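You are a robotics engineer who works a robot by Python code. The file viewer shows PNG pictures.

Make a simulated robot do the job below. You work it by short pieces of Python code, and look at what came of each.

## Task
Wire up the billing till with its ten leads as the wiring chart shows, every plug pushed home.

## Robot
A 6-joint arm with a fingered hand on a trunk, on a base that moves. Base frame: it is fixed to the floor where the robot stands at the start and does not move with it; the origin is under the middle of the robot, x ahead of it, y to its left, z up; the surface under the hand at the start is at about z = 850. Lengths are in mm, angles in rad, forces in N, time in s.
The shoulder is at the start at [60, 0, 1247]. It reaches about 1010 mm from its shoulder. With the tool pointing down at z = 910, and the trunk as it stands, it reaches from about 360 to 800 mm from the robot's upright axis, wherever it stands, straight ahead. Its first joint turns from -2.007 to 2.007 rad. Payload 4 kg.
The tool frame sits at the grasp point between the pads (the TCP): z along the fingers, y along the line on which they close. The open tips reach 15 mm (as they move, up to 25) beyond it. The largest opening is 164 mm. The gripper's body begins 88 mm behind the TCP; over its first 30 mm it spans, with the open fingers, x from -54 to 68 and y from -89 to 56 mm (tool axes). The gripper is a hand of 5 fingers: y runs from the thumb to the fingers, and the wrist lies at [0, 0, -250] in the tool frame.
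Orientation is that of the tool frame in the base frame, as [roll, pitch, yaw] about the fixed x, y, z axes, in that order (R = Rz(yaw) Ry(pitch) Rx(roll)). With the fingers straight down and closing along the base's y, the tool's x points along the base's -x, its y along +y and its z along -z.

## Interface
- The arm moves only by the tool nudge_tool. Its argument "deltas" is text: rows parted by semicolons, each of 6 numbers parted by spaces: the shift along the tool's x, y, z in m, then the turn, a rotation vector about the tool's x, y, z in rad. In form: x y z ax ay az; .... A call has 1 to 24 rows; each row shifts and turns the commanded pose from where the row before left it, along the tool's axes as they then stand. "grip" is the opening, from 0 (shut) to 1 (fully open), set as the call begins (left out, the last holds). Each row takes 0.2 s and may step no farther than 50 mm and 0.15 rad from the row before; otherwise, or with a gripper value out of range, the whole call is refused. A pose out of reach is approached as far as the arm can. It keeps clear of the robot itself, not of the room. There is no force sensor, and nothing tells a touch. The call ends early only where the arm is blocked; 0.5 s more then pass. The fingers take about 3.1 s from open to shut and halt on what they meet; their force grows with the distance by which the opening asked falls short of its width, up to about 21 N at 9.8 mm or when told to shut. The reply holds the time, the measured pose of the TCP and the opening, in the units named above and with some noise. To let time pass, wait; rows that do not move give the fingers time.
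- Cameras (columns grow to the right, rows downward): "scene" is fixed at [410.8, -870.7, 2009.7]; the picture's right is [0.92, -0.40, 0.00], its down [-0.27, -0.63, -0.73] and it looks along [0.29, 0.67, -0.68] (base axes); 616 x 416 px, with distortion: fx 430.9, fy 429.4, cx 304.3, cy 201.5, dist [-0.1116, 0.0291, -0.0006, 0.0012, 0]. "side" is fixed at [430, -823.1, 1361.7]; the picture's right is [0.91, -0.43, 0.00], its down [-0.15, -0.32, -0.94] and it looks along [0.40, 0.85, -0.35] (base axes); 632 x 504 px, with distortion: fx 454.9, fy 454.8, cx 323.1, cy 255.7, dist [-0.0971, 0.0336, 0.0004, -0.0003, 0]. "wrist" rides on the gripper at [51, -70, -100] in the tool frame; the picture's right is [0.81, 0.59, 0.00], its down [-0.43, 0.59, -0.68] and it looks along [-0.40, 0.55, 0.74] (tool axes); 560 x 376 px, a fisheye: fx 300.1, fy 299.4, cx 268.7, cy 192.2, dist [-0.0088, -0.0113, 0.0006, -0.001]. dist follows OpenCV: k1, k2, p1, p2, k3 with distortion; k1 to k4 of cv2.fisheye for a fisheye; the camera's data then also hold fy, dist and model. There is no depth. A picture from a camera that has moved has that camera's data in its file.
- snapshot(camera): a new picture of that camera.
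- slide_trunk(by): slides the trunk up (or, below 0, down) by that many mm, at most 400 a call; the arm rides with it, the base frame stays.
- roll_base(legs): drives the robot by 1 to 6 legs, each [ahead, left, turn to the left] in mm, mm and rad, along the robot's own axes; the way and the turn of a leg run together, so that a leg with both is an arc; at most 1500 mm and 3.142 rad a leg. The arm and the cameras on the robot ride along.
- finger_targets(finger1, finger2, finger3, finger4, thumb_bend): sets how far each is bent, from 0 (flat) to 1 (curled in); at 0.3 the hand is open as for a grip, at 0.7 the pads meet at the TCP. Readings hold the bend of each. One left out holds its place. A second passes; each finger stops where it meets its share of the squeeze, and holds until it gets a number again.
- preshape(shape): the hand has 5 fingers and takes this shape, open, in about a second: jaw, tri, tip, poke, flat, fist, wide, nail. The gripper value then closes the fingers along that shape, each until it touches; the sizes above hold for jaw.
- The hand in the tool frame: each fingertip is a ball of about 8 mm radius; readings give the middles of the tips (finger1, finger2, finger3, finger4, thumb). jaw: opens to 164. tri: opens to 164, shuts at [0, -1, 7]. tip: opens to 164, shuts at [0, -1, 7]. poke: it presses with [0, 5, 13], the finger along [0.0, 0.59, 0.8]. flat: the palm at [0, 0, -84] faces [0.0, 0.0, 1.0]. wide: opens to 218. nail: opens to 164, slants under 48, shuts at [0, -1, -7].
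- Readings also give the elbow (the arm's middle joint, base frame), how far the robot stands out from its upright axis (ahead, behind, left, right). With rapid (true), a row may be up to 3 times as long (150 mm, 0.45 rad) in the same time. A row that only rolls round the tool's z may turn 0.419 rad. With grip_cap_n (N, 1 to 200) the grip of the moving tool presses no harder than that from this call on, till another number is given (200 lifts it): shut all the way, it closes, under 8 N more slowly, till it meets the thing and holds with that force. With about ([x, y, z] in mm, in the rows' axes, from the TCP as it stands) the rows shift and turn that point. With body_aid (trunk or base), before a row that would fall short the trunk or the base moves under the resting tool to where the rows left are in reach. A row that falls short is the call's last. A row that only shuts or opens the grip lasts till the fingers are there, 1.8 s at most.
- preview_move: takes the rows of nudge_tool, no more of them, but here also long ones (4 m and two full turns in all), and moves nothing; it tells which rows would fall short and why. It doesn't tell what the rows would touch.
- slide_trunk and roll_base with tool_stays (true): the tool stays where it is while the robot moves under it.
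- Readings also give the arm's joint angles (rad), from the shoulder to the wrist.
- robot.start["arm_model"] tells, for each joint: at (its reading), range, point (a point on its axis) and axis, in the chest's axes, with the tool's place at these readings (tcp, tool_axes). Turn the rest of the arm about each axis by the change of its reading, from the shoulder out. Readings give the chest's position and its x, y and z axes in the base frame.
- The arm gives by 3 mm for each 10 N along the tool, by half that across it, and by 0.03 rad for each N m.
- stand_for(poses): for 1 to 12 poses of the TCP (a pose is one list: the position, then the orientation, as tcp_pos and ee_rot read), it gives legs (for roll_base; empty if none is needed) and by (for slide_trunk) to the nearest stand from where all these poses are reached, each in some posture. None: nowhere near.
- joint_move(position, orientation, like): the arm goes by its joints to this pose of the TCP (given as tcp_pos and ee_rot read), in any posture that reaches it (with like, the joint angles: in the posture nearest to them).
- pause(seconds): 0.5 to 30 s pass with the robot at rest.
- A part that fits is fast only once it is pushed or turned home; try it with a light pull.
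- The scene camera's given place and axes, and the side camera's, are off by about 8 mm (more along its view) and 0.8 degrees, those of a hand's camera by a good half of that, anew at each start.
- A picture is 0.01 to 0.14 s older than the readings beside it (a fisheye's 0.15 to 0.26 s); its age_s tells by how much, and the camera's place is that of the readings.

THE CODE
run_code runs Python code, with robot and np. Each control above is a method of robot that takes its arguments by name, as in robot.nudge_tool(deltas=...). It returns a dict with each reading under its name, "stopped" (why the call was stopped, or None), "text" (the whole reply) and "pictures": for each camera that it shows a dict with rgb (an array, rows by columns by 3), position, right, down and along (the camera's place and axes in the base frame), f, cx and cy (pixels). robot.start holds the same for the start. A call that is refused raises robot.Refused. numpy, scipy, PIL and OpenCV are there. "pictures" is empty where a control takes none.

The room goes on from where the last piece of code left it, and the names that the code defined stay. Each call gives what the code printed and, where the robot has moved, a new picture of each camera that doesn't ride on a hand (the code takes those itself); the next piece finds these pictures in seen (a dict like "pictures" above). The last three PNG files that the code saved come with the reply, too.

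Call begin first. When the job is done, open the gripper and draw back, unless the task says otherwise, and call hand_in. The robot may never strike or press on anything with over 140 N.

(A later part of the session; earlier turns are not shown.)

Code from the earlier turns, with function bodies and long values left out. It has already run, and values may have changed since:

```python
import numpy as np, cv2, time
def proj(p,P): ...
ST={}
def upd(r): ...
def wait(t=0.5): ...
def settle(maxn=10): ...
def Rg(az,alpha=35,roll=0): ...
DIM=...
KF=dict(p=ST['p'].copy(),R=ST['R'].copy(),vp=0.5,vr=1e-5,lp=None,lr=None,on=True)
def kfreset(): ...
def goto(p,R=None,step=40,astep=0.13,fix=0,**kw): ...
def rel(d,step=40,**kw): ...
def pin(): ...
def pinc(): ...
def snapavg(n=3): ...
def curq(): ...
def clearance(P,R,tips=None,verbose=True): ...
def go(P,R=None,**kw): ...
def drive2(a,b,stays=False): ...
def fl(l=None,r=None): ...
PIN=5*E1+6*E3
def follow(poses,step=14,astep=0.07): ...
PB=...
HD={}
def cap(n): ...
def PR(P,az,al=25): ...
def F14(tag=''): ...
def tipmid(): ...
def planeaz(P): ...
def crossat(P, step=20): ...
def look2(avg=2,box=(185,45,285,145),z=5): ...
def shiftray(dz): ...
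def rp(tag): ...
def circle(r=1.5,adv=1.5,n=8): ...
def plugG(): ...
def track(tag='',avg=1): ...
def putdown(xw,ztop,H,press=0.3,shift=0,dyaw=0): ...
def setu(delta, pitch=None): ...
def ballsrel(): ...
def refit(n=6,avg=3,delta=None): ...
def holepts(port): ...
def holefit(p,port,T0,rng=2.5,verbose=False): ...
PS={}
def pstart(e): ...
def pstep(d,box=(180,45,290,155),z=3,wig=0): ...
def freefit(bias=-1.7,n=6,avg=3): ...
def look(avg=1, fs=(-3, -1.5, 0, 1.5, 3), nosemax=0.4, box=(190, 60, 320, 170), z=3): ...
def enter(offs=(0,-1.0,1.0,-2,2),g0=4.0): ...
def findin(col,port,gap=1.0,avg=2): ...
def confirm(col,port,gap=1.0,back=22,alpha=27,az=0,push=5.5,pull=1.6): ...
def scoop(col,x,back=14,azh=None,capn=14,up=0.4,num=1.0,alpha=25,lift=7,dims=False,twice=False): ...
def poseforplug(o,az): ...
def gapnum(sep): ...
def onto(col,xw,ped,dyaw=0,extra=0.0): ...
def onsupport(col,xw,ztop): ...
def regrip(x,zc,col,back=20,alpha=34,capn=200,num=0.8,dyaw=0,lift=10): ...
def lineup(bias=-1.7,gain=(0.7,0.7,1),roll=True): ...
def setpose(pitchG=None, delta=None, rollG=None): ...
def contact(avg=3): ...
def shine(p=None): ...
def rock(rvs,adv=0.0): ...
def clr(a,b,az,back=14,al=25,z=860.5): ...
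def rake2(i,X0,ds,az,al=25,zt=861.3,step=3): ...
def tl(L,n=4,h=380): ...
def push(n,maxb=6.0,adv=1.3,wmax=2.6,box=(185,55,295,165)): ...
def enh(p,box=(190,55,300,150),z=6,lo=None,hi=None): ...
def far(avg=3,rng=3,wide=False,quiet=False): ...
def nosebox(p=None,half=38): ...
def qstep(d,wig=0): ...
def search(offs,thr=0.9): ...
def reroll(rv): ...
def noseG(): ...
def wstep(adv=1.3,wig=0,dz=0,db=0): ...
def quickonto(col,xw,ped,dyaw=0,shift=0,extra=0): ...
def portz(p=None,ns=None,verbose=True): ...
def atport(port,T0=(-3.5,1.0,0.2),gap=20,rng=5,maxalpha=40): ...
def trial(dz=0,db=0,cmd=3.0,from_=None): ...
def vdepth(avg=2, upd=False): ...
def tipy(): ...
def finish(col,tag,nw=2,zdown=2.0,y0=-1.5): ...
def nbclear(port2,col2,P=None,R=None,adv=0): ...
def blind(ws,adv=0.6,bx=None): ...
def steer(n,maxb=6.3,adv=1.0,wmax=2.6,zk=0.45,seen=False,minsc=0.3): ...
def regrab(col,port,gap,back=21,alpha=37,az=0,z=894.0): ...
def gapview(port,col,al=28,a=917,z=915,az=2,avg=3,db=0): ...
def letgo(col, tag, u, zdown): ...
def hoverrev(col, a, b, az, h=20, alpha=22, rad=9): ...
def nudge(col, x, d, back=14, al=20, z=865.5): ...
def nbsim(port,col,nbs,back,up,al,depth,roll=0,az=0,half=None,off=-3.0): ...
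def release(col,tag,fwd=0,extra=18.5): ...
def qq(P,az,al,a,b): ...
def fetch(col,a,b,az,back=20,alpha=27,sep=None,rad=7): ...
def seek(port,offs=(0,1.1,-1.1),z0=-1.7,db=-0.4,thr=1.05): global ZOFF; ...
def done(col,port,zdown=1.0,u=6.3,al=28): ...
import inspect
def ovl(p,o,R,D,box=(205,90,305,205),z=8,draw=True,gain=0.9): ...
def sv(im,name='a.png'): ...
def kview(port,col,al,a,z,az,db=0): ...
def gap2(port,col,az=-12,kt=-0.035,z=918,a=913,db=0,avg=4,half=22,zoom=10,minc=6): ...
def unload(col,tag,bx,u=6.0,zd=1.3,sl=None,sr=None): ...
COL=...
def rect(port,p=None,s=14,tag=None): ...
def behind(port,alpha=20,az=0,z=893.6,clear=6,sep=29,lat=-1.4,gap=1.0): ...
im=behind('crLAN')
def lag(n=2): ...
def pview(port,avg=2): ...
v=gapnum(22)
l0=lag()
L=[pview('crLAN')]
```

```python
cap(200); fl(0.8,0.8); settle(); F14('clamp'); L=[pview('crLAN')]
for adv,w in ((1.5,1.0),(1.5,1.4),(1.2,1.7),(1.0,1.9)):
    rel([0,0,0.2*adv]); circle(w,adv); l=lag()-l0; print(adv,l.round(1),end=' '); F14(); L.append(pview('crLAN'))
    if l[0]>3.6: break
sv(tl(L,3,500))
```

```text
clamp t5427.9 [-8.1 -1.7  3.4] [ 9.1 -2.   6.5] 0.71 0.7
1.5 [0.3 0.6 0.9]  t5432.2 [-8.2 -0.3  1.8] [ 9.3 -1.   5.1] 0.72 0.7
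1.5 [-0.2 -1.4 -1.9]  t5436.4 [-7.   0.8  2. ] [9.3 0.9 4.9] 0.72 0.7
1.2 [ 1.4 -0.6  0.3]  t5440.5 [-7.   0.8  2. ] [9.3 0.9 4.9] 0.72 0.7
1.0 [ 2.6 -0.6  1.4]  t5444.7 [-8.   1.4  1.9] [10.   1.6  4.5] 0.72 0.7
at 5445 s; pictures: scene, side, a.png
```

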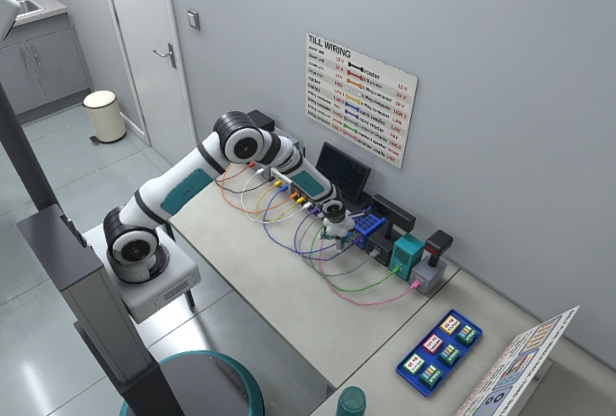

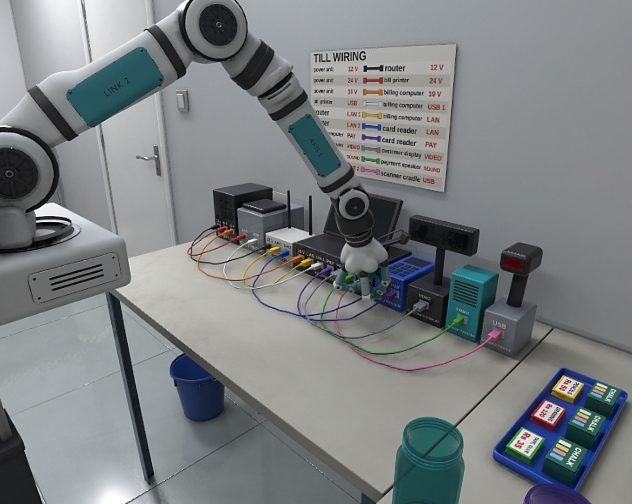

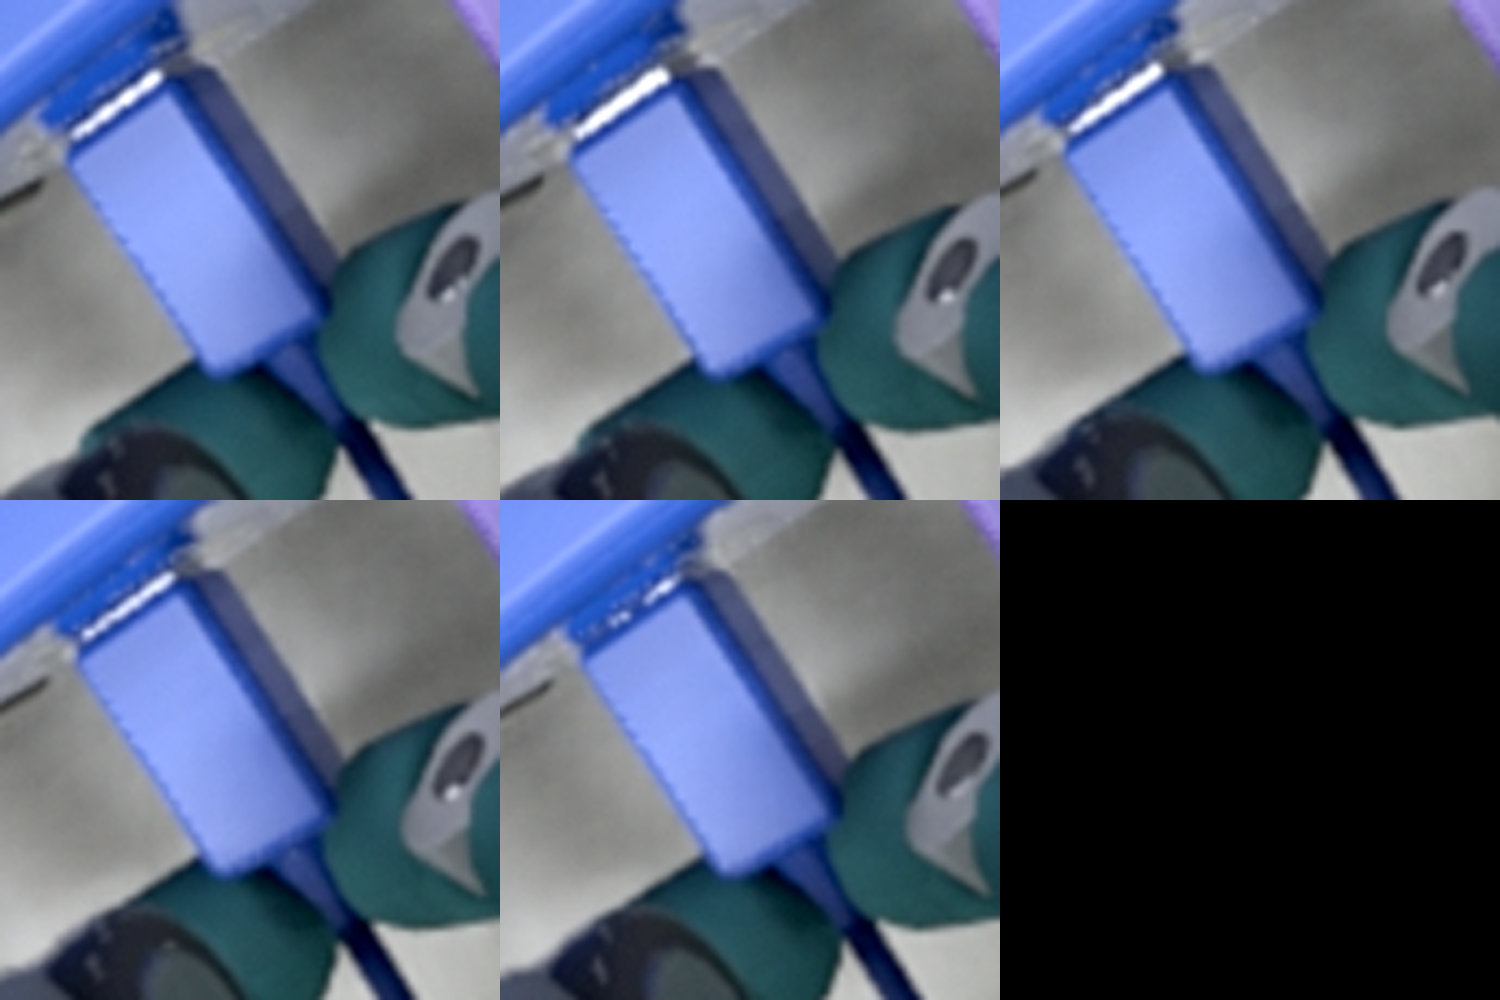

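```python
L=[]
for adv,w in ((1.0,2.0),(0.8,2.0),(0.5,1.6),(0.3,0.9)):
    rel([0,0,0.2*adv]); circle(w,adv); l=lag()-l0; print(adv,l.round(1),end=' '); F14(); L.append(pview('crLAN'))
    if l[0]>5: break
sv(tl(L,4,460))
```

```text
1.0 [ 3.3 -0.7  1.4]  t5448.8 [-8.5  0.8  1. ] [10.   1.6  4.5] 0.72 0.7
0.8 [1.9 0.2 0.4]  t5452.9 [-7.3  0.4  0.9] [10.2  2.6  5.3] 0.72 0.7
0.5 [1.6 0.7 1.9]  t5457.0 [-6.5  2.   1.2] [10.2  2.6  5.3] 0.73 0.7
0.3 [2.1 1.1 1.9]  t5461.0 [-6.5  2.   1.2] [10.2  2.6  5.3] 0.73 0.7
at 5462 s; pictures: scene, side, a.png
```

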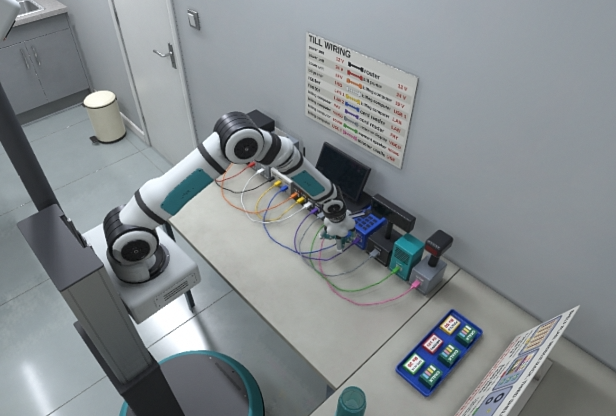

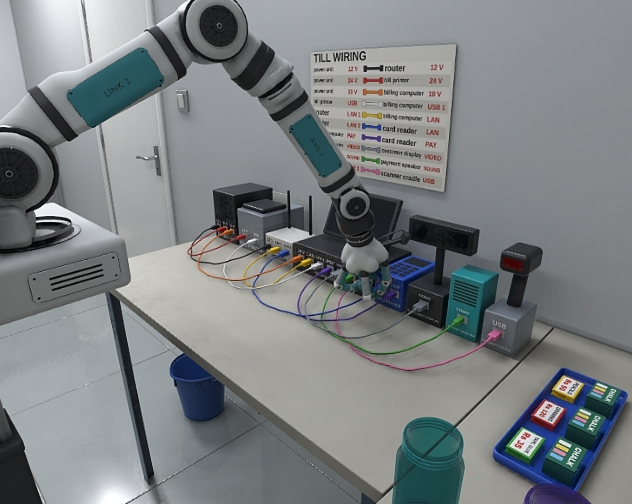

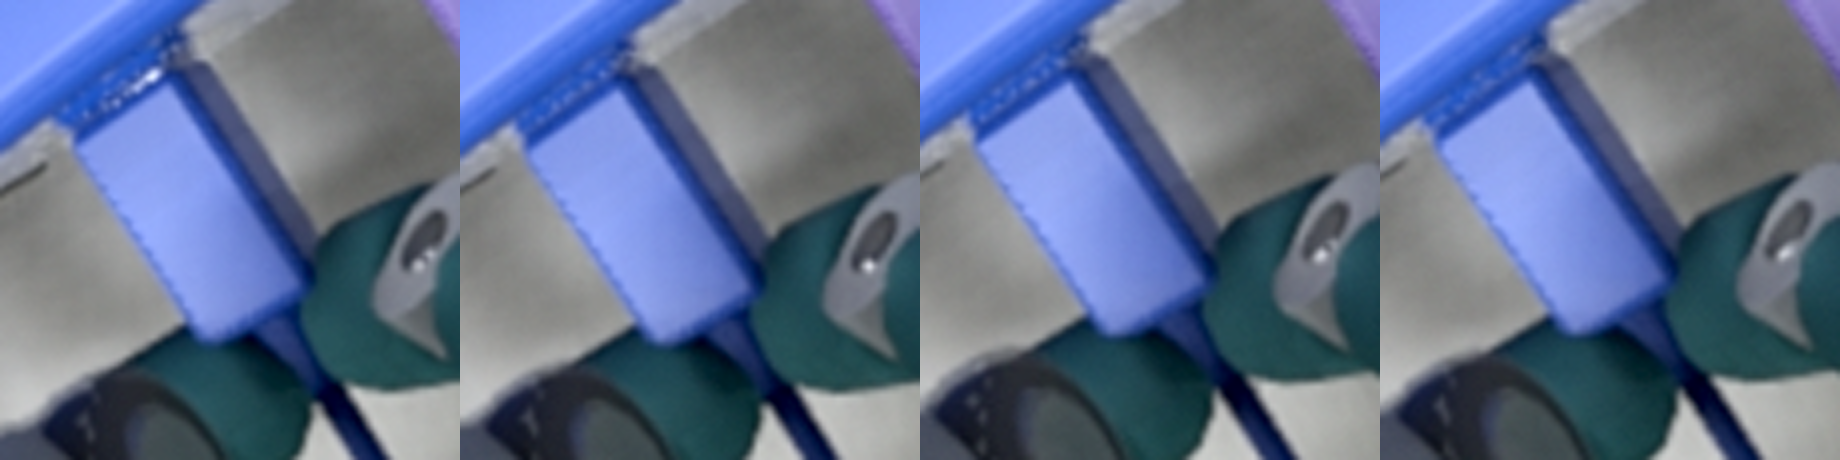

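```python
def offboot(port,u=6.5,zd=1.2,sep=28):
    for k in range(2): rel([-u/2,0,-zd/2],step=2); wait()
    F14('unl'); cap(14); v=gapnum(sep); fl(v,v); rel([-5,0,0],step=2.5); F14('open'); im=pview(port)
    rel([-3,0,12],step=4); rel([-3,0,14],step=7); KF['on']=True; wait(); kfreset(); return im
old=rect('crLAN',tag='before')
im=offboot('crLAN')
gap2('crLAN','blue',az=2,z=920,a=910,kt=-0.06); rel([-45,0,12],step=12)
sv(tl([im,old,rect('crLAN')],3,400))
```

```text
unl t5463.8 [-7.7 -2.2  0.9] [ 9.8 -0.8  6.8] 0.72 0.7
open t5466.1 [-15.3  -4.7   6.8] [15.4 -4.5  6.7] 0.66 0.66
crLAN al 22 z 920 k -0.04 clear 11;
at 5473 s; pictures: scene, side, a.png
```

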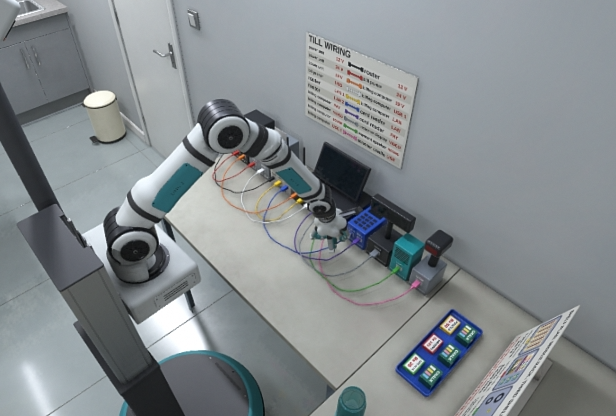

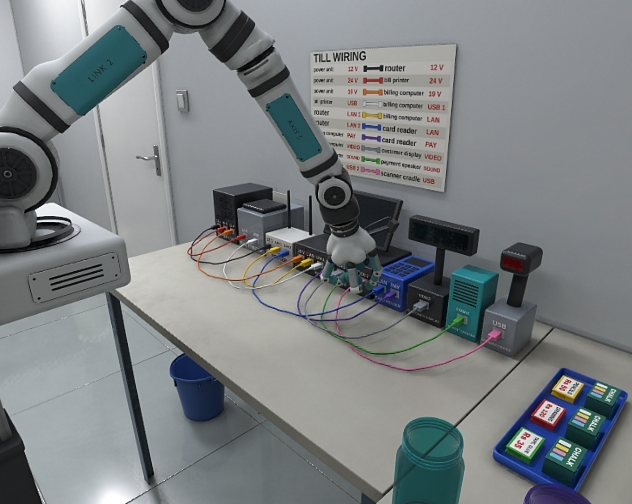

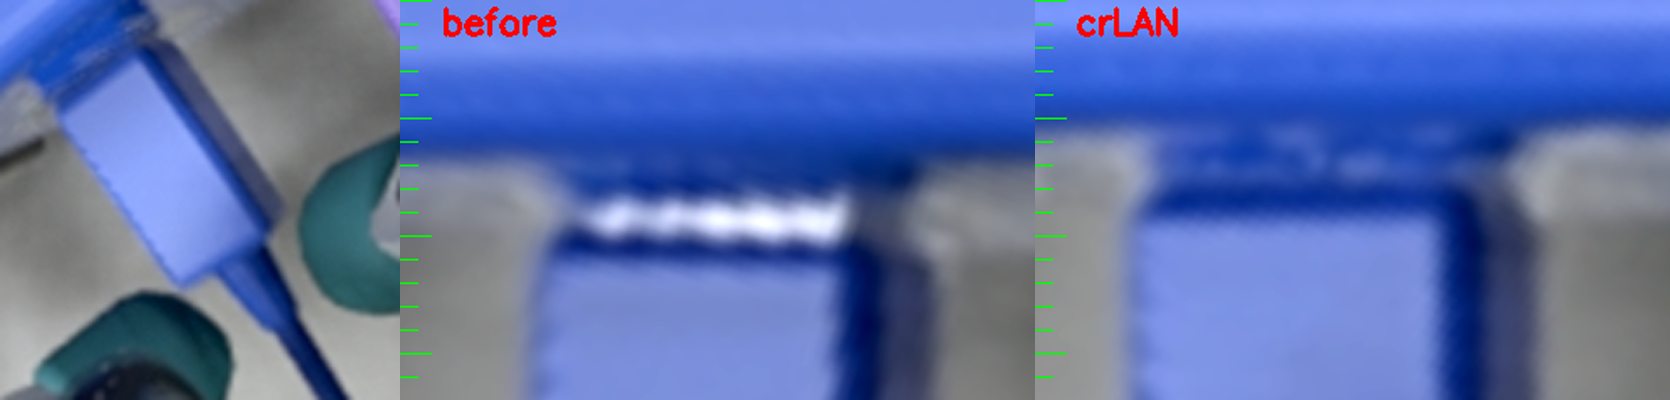

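```python
def reseat(port,alpha=20,az=0,z=893.6,u=6.5,gz=None,kt=-0.06,seq=((1.2,1.4),(1.2,1.8),(1.0,2.0),(0.8,2.0),(0.6,2.0),(0.4,1.5),(0.3,0.9))):
    global l0
    col=COL[port]; D=DIM[col]; R=Rg(az,alpha,0)
    c=clearance(np.array([933.5-D[0]-5+8,PB[port],z+1])-R@np.array([0,-2.,7.])+R@PIN,R,verbose=False); print(port,'clear %.1f'%c)
    if c<4: raise RuntimeError('clear')
    old=rect(port,tag=port+' before'); behind(port,alpha,az,z); b=ballsrel()
    if HD['score']<0.25 or abs(b[1]+1.8)>2 or abs(b[0]+D[0]+14)>3: raise RuntimeError('lineup')
    v=gapnum(22); fl(v,v); wait(1); KF['on']=False; l0=lag(); L=[old]
    rel([-(D[0]+4.5)-b[0],0,0],step=2); cap(200); fl(0.8,0.8); settle(); F14('clamp')
    rel([3.2,0,0.6],step=1.6); wait(); L.append(pview(port))
    for adv,w in seq:
        rel([0,0,0.2*adv]); circle(w,adv); wait()
        l=pinc()-pin()-l0
        if l[0]>6.5: print('lag',l); break
    F14('full'); print('lag',(lag()-l0).round(1)); L.append(pview(port))
    L.append(offboot(port,u))
    gap2(port,col,az=az if gz is None else gz,z=920,a=910,kt=kt,minc=7); rel([-45,0,12],step=12); L.append(rect(port)); return L
for port in COL:
    out=[]
    for al in (18,20,24,28,32,36):
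        R=Rg(0,al,0); out.append(round(float(clearance(np.array([933.5-27-5+8,PB[port],894.6])-R@np.array([0,-2.,7.])+R@PIN,R,verbose=False))))
    print(port,out)
```

```text
pu12 [-13, -12, -7, 1, 10, 17]
pu24 [-13, -12, -7, 1, 10, 17]
pu19 [7, 10, 13, 17, 17, 17]
pr24 [10, 13, 17, 17, 17, 17]
prUSB [10, 13, 17, 17, 17, 17]
ro12 [17, 17, 17, 17, 17, 17]
roL1 [17, 17, 17, 17, 17, 17]
roL2 [17, 17, 17, 17, 17, 17]
c19 [17, 17, 17, 17, 17, 17]
cLAN [17, 17, 17, 17, 17, 17]
cUSB1 [17, 17, 17, 17, 17, 17]
cPAY [17, 17, 17, 17, 17, 17]
cVID [17, 17, 17, 17, 17, 17]
cSND [17, 17, 17, 17, 17, 17]
cUSB2 [17, 17, 17, 17, 17, 17]
crLAN [2, 7, 16, 17, 17, 17]
crPAY [2, 7, 16, 17, 17, 17]
dVID [2, 7, 16, 17, 17, 17]
sSND [-16, -11, -2, 7, 17, 17]
scUSB [5, 6, 10, 16, 17, 17]
at 5473 s; pictures: none, as the robot has not moved
```

```python
follow([PR((825,-310,955),3,24)],step=18,astep=0.08); wait()
drive2(208,-312)
follow([PR((835,-600,945),0,25)],step=18,astep=0.08); wait()
L=reseat('scUSB',alpha=24,gz=-4)
sv(tl(L,5,330))
```

```text
t 5477.3 p [ 821.58 -461.73  957.9 ] z [ 0.41  0.02 -0.91] y [-0.91 -0.05 -0.41] q [0.379, 0.627, 0.0, 1.991, 0.892, 0.202, 1.901] base [ 208.38 -312.52    0.04] chest 1252.9
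scUSB clear 9.7
plug front at [ 934.5 -600.2  894. ] sc 0.38
plug front at [ 932.6 -600.9  893.4] sc 0.37
plug front at [ 933.1 -600.8  893.1] sc 0.33
balls [-41.3  -1.7   0.3] [0.56 0.96 1.52 0.64 0.35 2.05]
clamp t5496.9 [-8.7 -2.   3.9] [ 9.8 -1.6  7.3] 0.71 0.69
full t5520.1 [-6.9  2.2  3.5] [9.8 4.1 6.4] 0.72 0.7
lag [2.3 0.2 1. ]
unl t5524.0 [-6.1 -1.3  4.3] [ 9.3 -0.2  7.1] 0.72 0.69
open t5526.1 [-15.3  -4.4   5.1] [14.4 -4.4  6.6] 0.67 0.66
scUSB al 21 z 920 k -0.06 clear 10;
at 5533 s; pictures: scene, side, a.png
```

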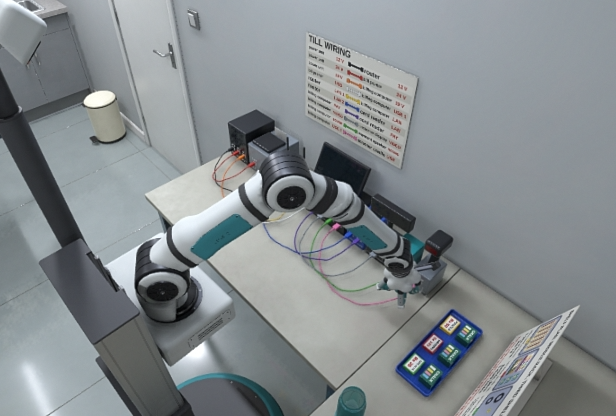

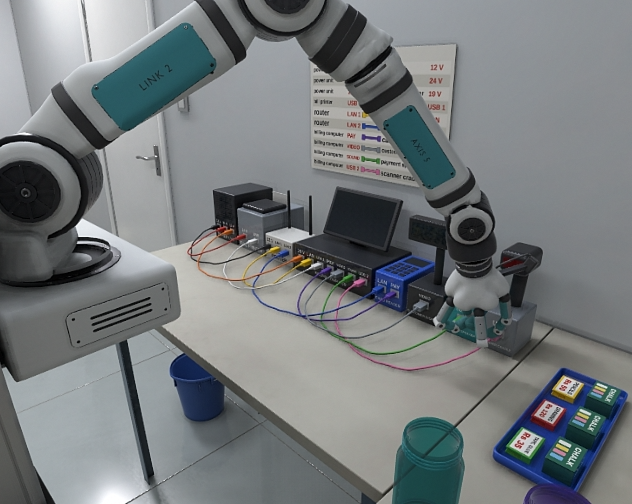

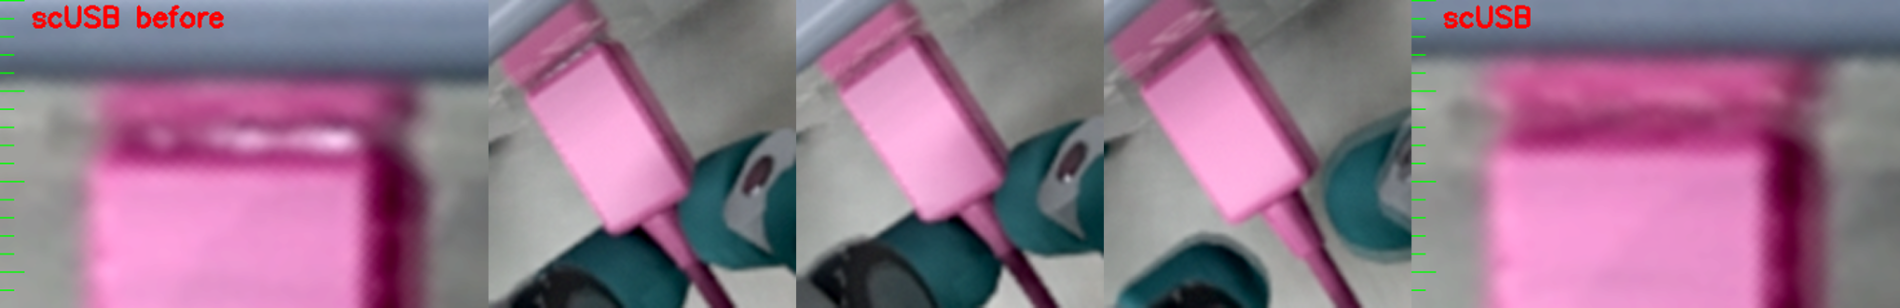

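```python
follow([PR((835,-530,945),0,32)],step=18,astep=0.08); wait()
L=reseat('sSND',alpha=32,gz=0)
follow([PR((825,-450,955),3,24)],step=18,astep=0.08); wait()
drive2(208,-190)
follow([PR((835,-345,945),0,23)],step=18,astep=0.08); wait()
L+=reseat('crPAY',alpha=23,gz=2)
sv(tl(L,5,330))
```

```text
sSND clear 16.8
plug front at [ 933.9 -520.6  893.2] sc 0.54
plug front at [ 933.2 -520.9  894.2] sc 0.53
plug front at [ 933.7 -521.1  894.1] sc 0.49
balls [-41.4  -1.6  -0.6] [0.46 0.89 1.75 1.65 0.22 1.13]
clamp t5552.5 [-6.1 -1.2  2.7] [11.8 -2.   5.6] 0.72 0.69
full t5575.8 [-5.3  2.2  1.4] [11.2  2.8  5. ] 0.73 0.7
lag [ 0.9 -1.7 -1. ]
unl t5579.9 [-5.9 -0.3  2.2] [11.6 -0.8  5.1] 0.72 0.69
open t5582.5 [-14.6  -5.    6.8] [16.6 -5.3  5.3] 0.66 0.66
sSND al 28 z 946 k -0.12 clear 11; t 5595.8 p [ 818.5  -328.67  959.7 ] z [ 0.41  0.02 -0.91] y [-0.91 -0.04 -0.41] q [0.356, 0.613, 0.0, 2.012, 0.899, 0.187, 1.918] base [ 207.22 -188.5     0.04] chest 1253.3
crPAY clear 13.3
plug front at [ 933.1 -343.8  892.8] sc 0.47
plug front at [ 932.2 -343.8  893.4] sc 0.46
plug front at [ 932.2 -344.5  893.5] sc 0.47
balls [-40.9  -0.7  -0.1] [0.33 0.87 1.72 0.62 0.2  2.26]
clamp t5613.3 [-7.3 -2.4  3.9] [ 9.4 -1.9  4.3] 0.71 0.71
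full t5637.9 [-1.9  3.1  0.8] [4.  2.2 1.7] 0.75 0.74
lag [ 2.4 -0.3  1.5]
unl t5641.8 [-1.5  0.5 -0.4] [ 2.3 -0.8  2.1] 0.74 0.73
open t5644.5 [-12.8  -5.9   6.5] [12.7 -6.5  5.7] 0.67 0.67
crPAY al 22 z 920 k -0.05 clear 11;
at 5653 s; pictures: scene, side, a.png
```

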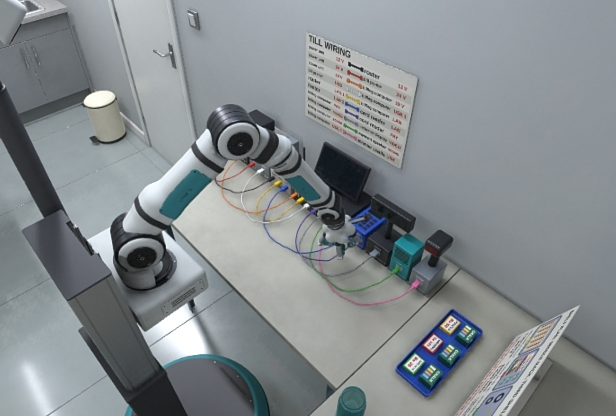

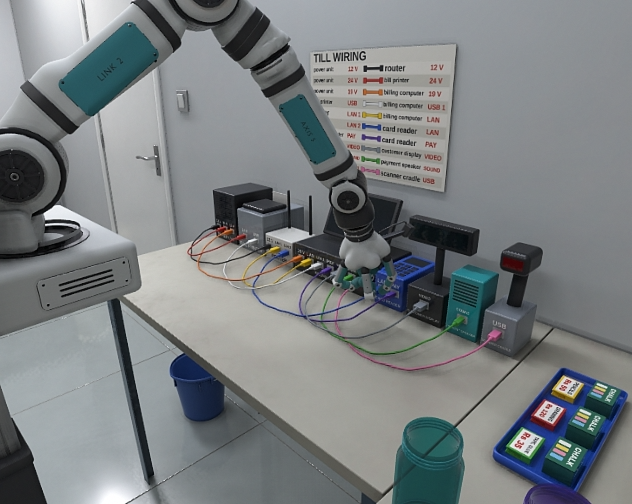

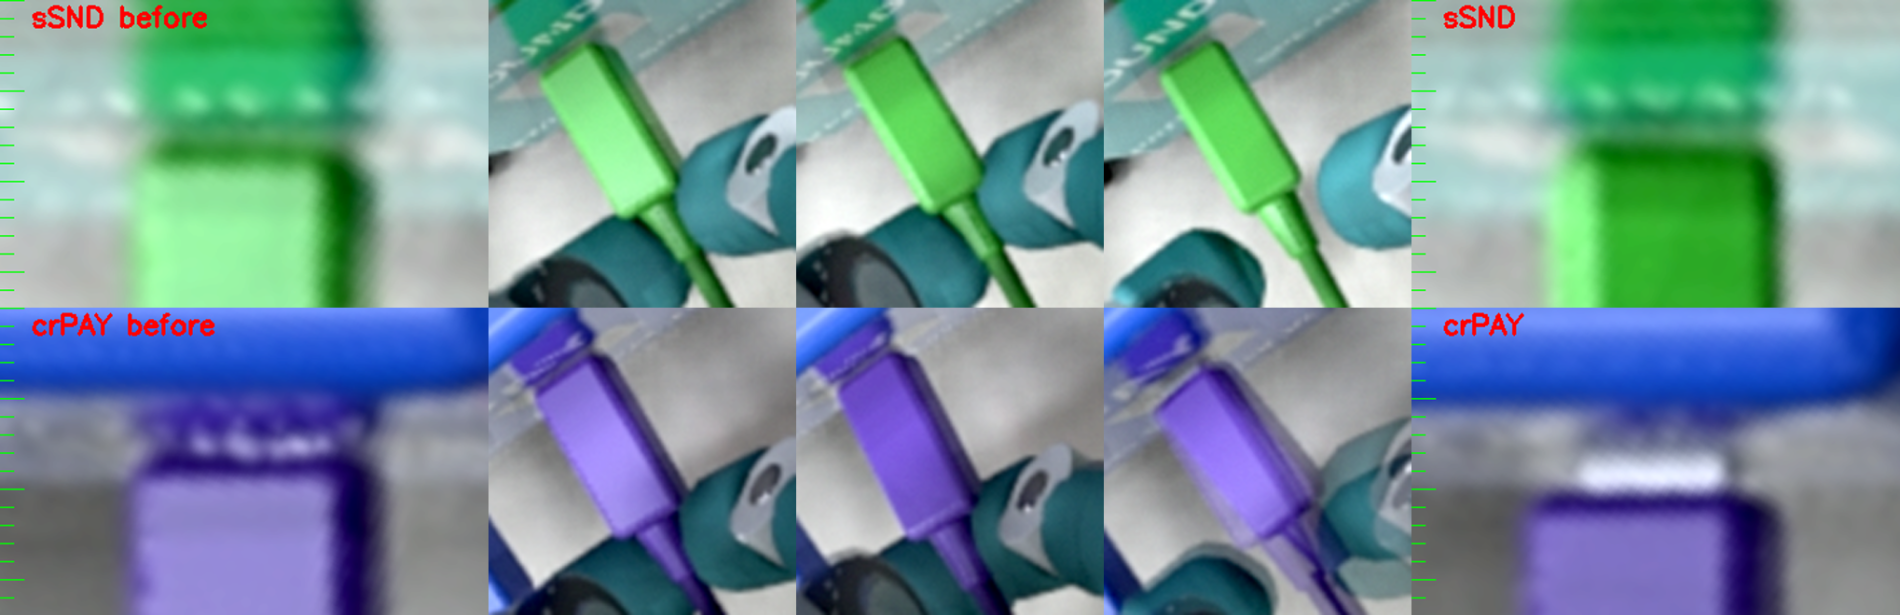

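```python
HD['port']='crPAY'; HD['T']=np.array([-3.6,1.2,-1.7]); cap(14); v=gapnum(32); fl(v,v)
follow([PR((868,PB['crPAY']+1,925),0,28),PR((878,PB['crPAY']+1,913),0,28)],step=10,astep=0.07); wait()
L=[pview('crPAY')]
regrab('purple','crPAY',2.3,back=20,alpha=28,z=893.6)
print(nbclear('crLAN','blue')); L.append(pview('crPAY'))
sv(tl(L,2,550))
```

```text
plug front at [ 931.2 -343.3  892.2] sc 0.48
clear 9.2
plug front at [ 930.5 -342.5  890.1] sc 0.41
balls [-19.   -1.4   4.6]
grip t5670.0 [-11.5  -3.3   2.8] [12.6 -1.8  6.5] 0.7 0.67
(array([17.86,  0.98, -5.57]), array([-0.6,  3.6, -3.5])) [-0.4  0.5 -3.5]
(np.float64(6.0), 3)
at 5671 s; pictures: scene, side, a.png
```

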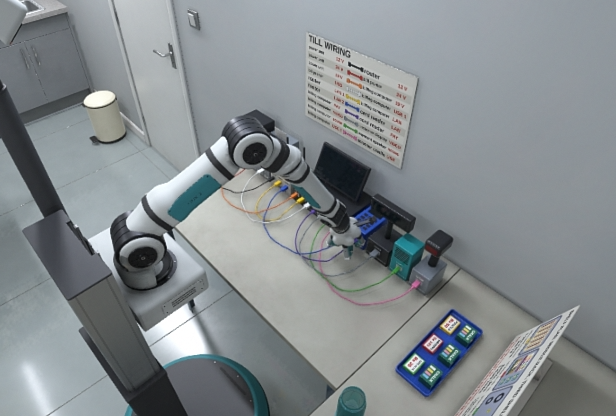

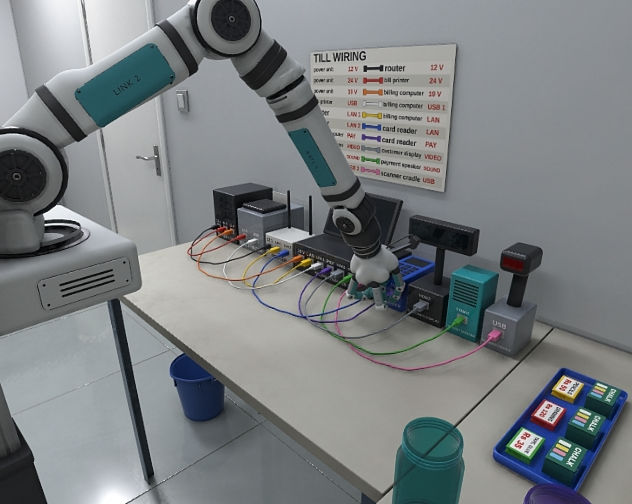

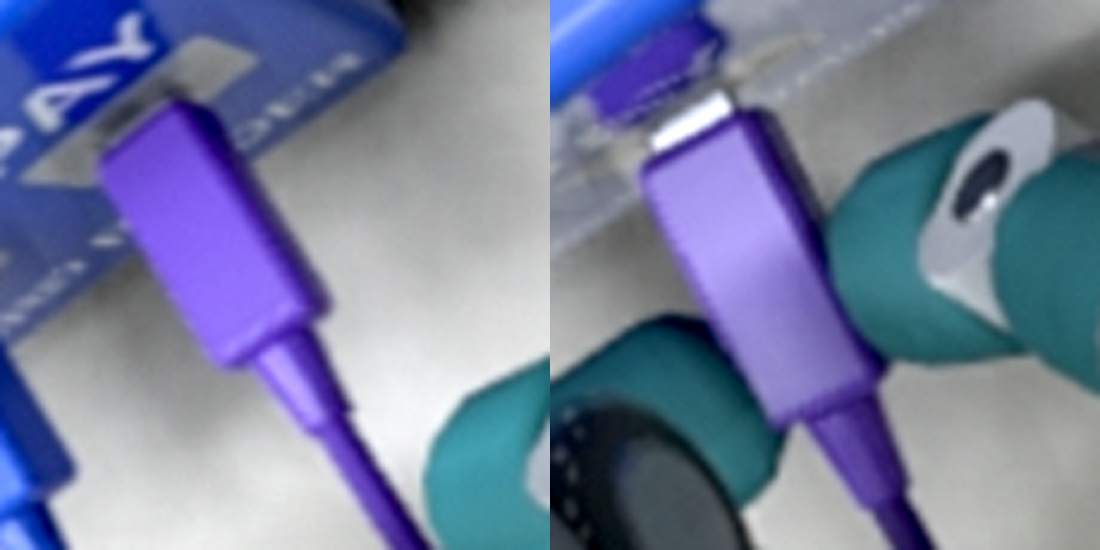

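```python
rel([2.0,-1.2,0.3]); L=[]
for adv,w in ((1.2,1.3),(1.2,1.7),(1.2,2.0),(1.2,2.2),(1.0,2.3),(1.0,2.3)):
    rel([0,0,0.2*adv]); circle(w,adv); wait(); F14(); L.append(pview('crPAY'))
sv(tl(L,3,480))
```

```text
t5673.9 [-10.9  -0.7   2.2] [13.7 -0.2  6. ] 0.71 0.68
 t5677.7 [-10.1  -0.1   1.7] [14.9  0.3  6.1] 0.71 0.68
 t5681.3 [-10.1  -0.1   1.7] [14.9  0.3  6.1] 0.71 0.68
 t5684.9 [-10.1  -0.1   1.7] [14.9  0.3  6.1] 0.71 0.68
 t5688.6 [-9.7  1.3  1.9] [14.9  0.3  6.1] 0.71 0.68
 t5692.1 [-9.7  1.3  1.9] [14.7  0.9  6.1] 0.71 0.68
at 5693 s; pictures: scene, side, a.png
```

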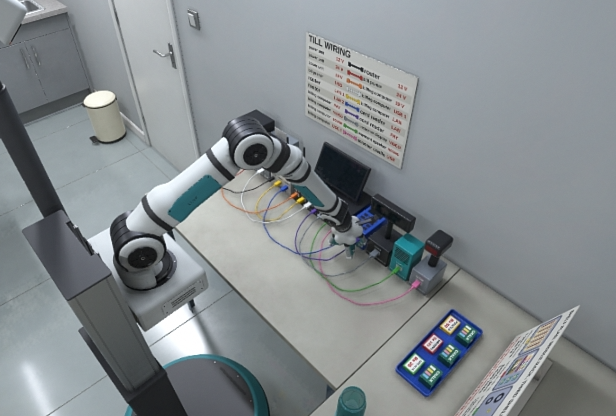

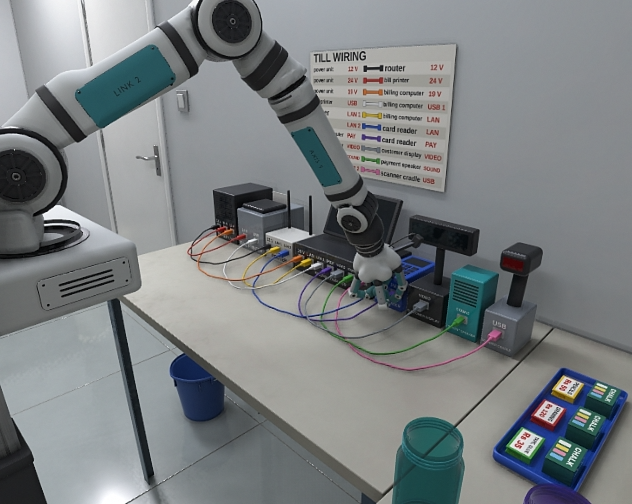

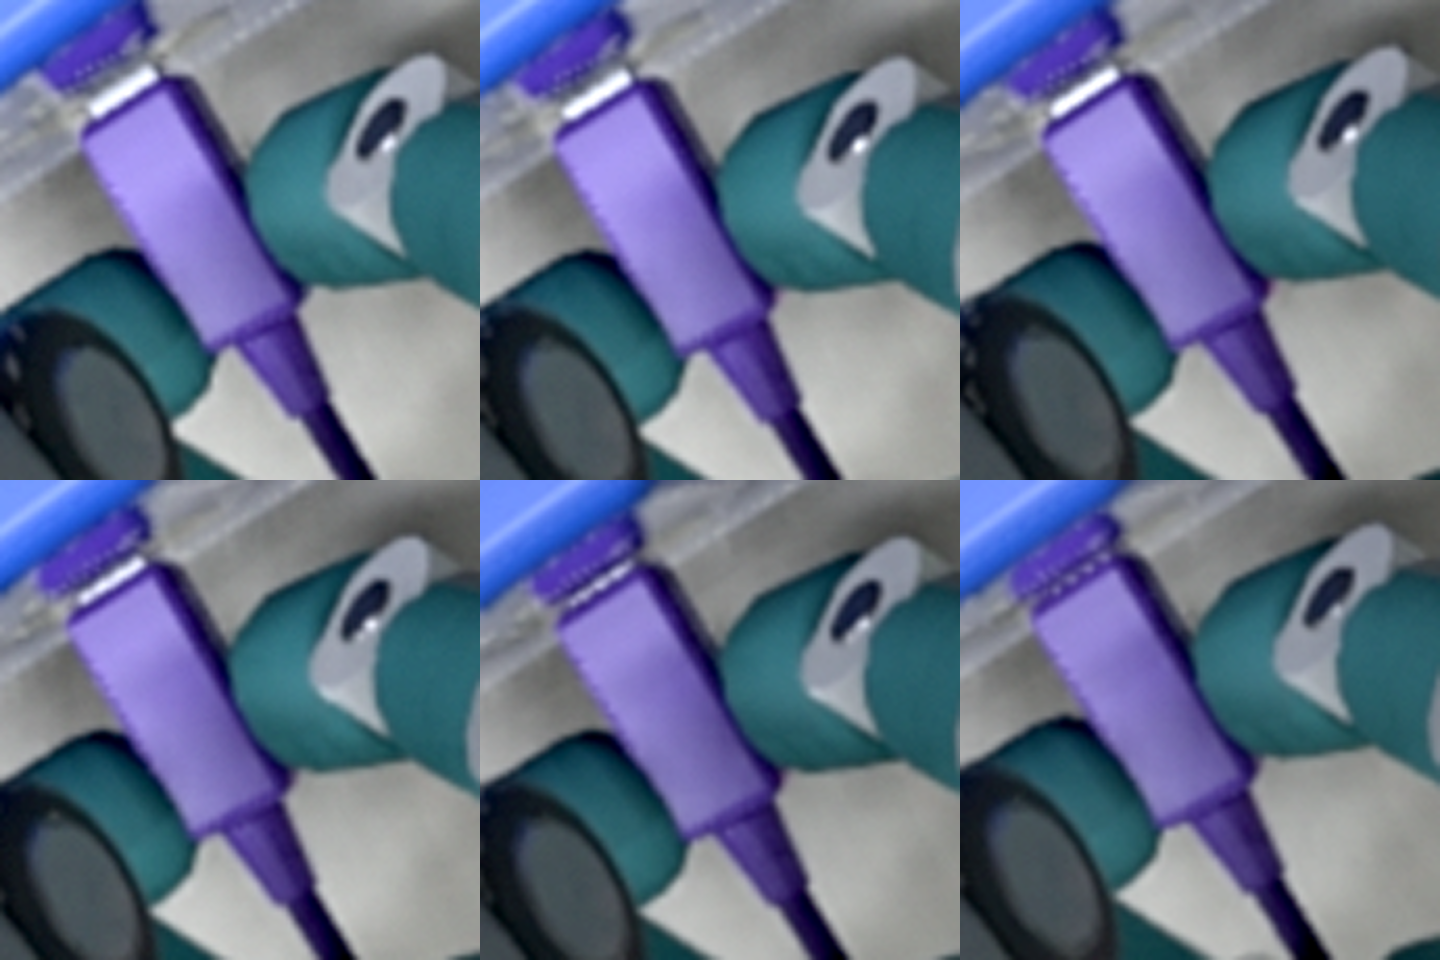

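```python
L=[]
for adv,w in ((0.8,2.3),(0.6,2.1),(0.4,1.6),(0.3,0.9)):
    rel([0,0,0.2*adv]); circle(w,adv); wait()
F14(); L.append(pview('crPAY'))
L.append(unload('purple','crPAY',(195,80,295,180),u=6.0,zd=1.3,sl=31,sr=32))
gap2('crPAY','purple',az=2,z=920,a=910,kt=-0.06); gap2('crLAN','blue',az=4,z=920,a=910,kt=-0.06); rel([-45,0,12],step=12)
sv(tl(L+[rect('crPAY'),rect('crLAN')],4,360))
```

```text
t5704.8 [-9.8  0.6  2.1] [14.2  2.2  6. ] 0.71 0.68
unl t5707.8 [-10.   -1.9   1.5] [13.5 -1.3  7.1] 0.71 0.67
open t5710.7 [-16.   -3.6   2.3] [16.9 -2.4  6.5] 0.68 0.66
crPAY al 22 z 920 k -0.05 clear 11; crLAN al 24 z 920 k -0.06 clear 14;
at 5722 s; pictures: scene, side, a.png
```

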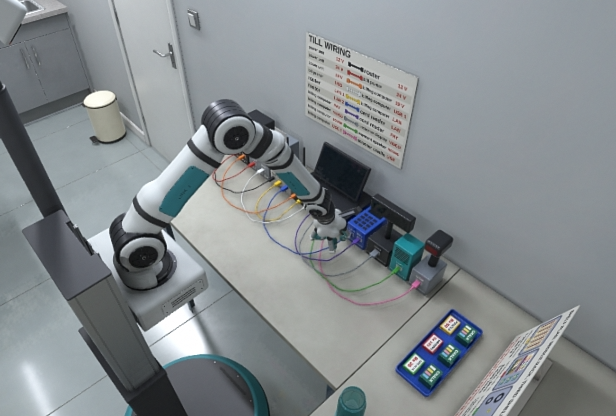

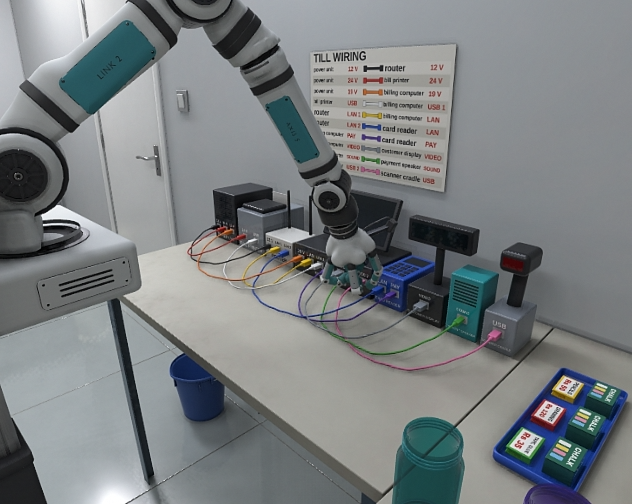

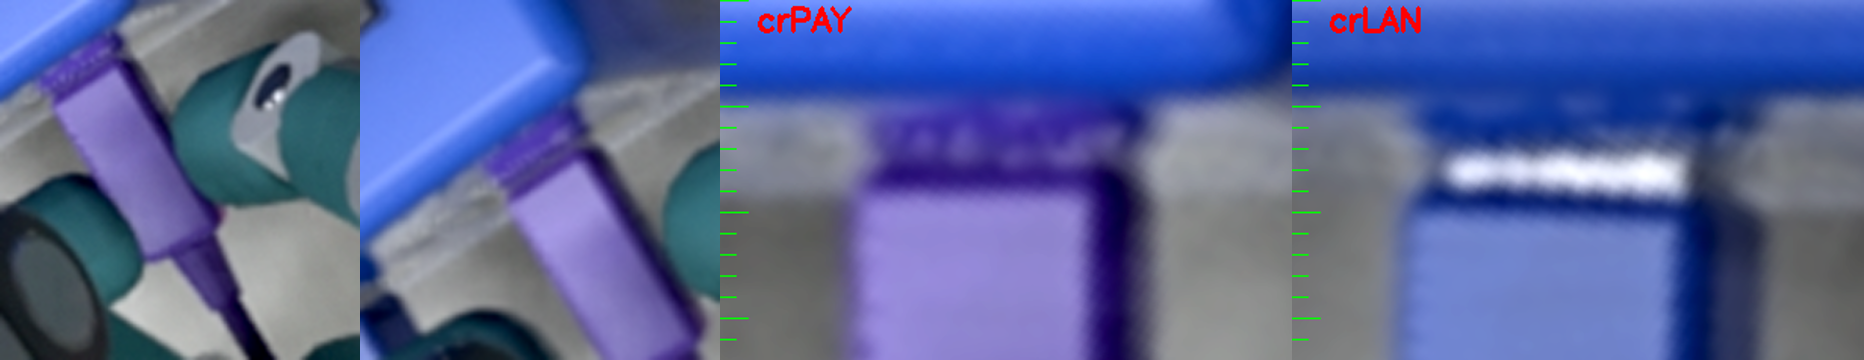

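```python
F14()
L=reseat('crLAN',alpha=22,gz=4)
gap2('crPAY','purple',az=2,z=920,a=910,kt=-0.06); rel([0,0,3])
upd(robot.pause(seconds=30)); upd(robot.pause(seconds=30))
gap2('crLAN','blue',az=4,z=920,a=910,kt=-0.06); rel([-45,0,12],step=12)
sv(tl(L+[rect('crPAY'),rect('crLAN',tag='after 60 s')],4,330))
```

```text
t5722.3 [-15.3  -4.8   5.5] [16.7 -5.1  6. ] 0.66 0.65
crLAN clear 11.2
plug front at [ 931.7 -306.2  895.8] sc 0.63
plug front at [ 932.9 -305.5  893.2] sc 0.51
plug front at [ 932.6 -306.4  893. ] sc 0.58
balls [-40.7  -1.7   0.4] [0.26 0.85 1.75 0.47 0.18 2.47]
clamp t5737.5 [-7.6 -1.8  4.3] [ 9.2 -2.2  5.1] 0.71 0.7
full t5760.6 [-8.1  2.   2.9] [9.6 1.7 3.9] 0.72 0.71
lag [ 2.2  1.2 -0.3]
unl t5764.5 [-8.2 -1.3  3.6] [ 9.7 -0.5  3.9] 0.71 0.7
open t5767.0 [-15.2  -5.4   6. ] [16.  -5.   5.8] 0.66 0.66
crLAN al 24 z 920 k -0.07 clear 14; crPAY al 22 z 920 k -0.04 clear 11; crLAN al 24 z 920 k -0.06 clear 14;
at 5843 s; pictures: scene, side, a.png
```

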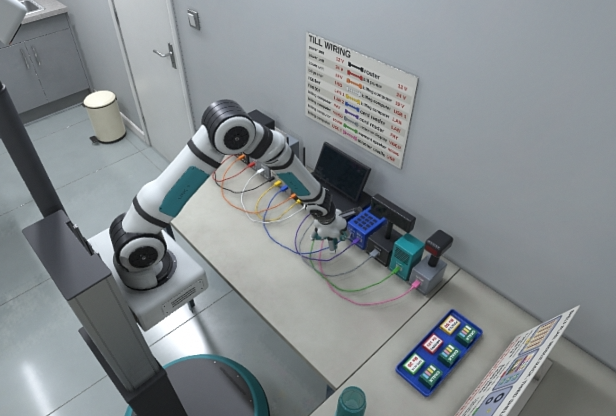

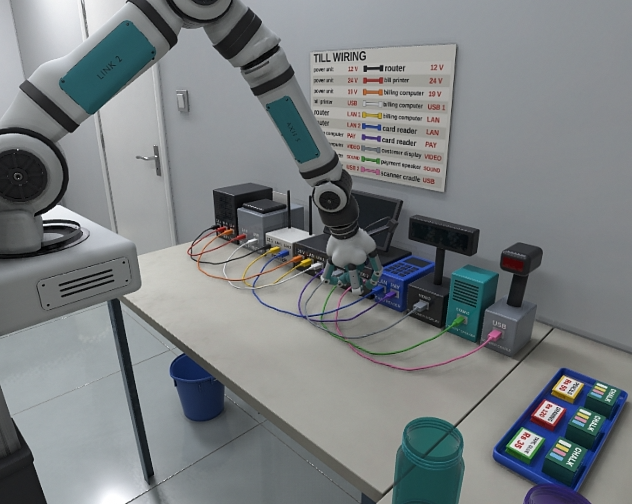

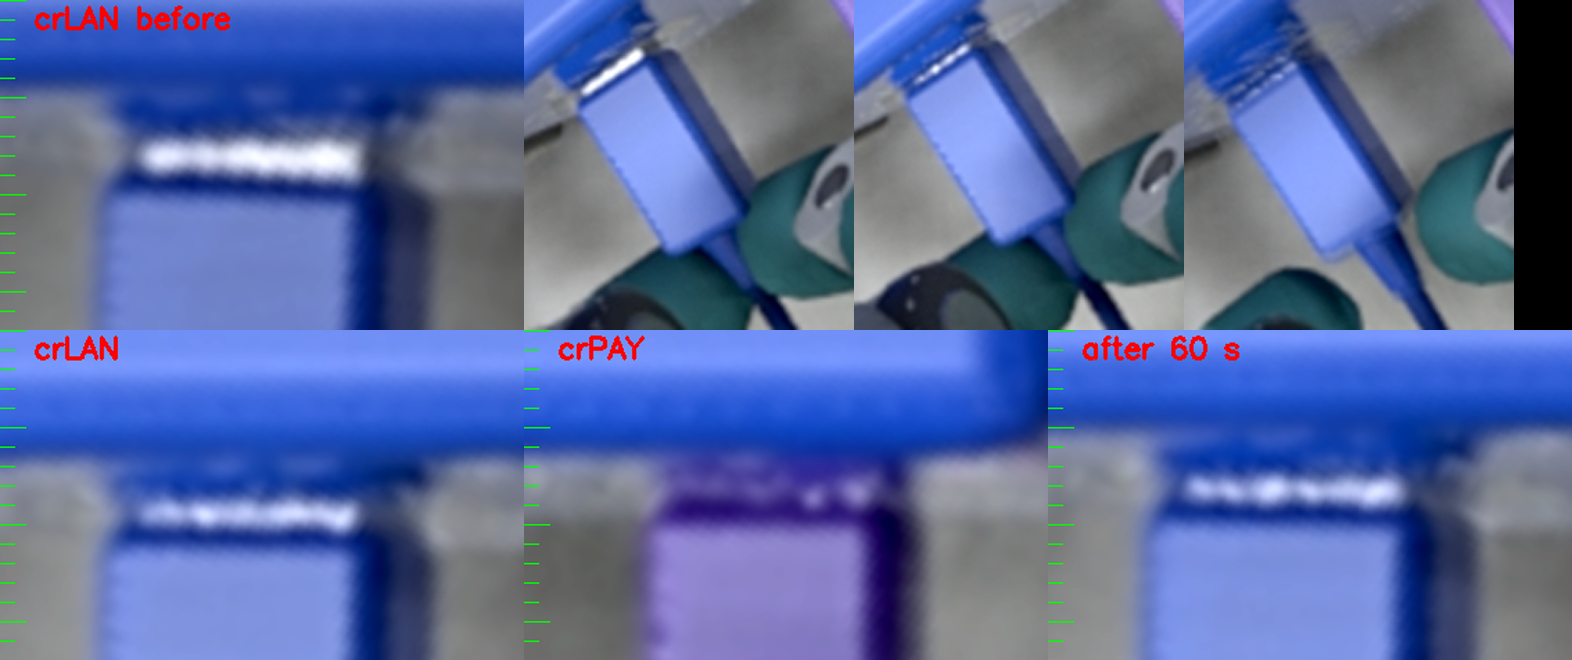

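```python
def sepn(): f=np.array(ST['r']['fingertips']); return f[0][0]-f[3][0]
def more(port,seq,zk=0.2):
    for adv,w in seq:
        rel([0,0,zk*adv]); circle(w,adv); wait(); PS['tot']+=adv
        if sepn()<13: print('SLIP'); break
    F14('push %.1f'%PS['tot']); return pview(port)
def press(port,alpha=20,az=0,z=893.6,num=0.8):
    col=COL[port]; D=DIM[col]; R=Rg(az,alpha,0)
    c=clearance(np.array([933.5-D[0]-5+9,PB[port],z+1])-R@np.array([0,-2.,7.])+R@PIN,R,verbose=False); print(port,'clear %.1f'%c)
    if c<4: raise RuntimeError('clear')
    behind(port,alpha,az,z); b=ballsrel()
    if HD['score']<0.25 or abs(b[1]+1.8)>2 or abs(b[0]+D[0]+14)>3: raise RuntimeError('lineup')
    v=gapnum(22); fl(v,v); wait(1); KF['on']=False
    rel([-(D[0]+4.5)-b[0],0,0],step=2); cap(200); fl(num,num); settle(); F14('clamp')
    rel([3.6,0,0.7],step=1.8); wait(); PS['tot']=3.6; L=[pview(port)]
    L.append(more(port,((1.3,1.5),(1.3,1.9),(1.2,2.1))))
    if sepn()>13: L.append(more(port,((1.0,2.2),(0.6,2.2),(0.3,2.2))))
    return L
L=press('crLAN',alpha=22)
sv(tl(L,3,500))
```

```text
crLAN clear 10.2
plug front at [ 932.1 -305.7  892.4] sc 0.46
plug front at [ 932.7 -305.9  894.2] sc 0.49
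plug front at [ 933.3 -306.   894.2] sc 0.46
balls [-41.2  -2.4  -0.7] [0.27 0.85 1.75 0.47 0.19 2.47]
clamp t5857.1 [-7.5 -2.   4.1] [ 9.3 -2.2  5.3] 0.71 0.7
push 7.4 t5868.5 [-7.8  2.6  3. ] [9.4 2.3 4.2] 0.72 0.71
push 9.3 t5878.7 [-8.   3.3  2.5] [9.8 2.9 4.3] 0.72 0.71
at 5879 s; pictures: scene, side, a.png
```

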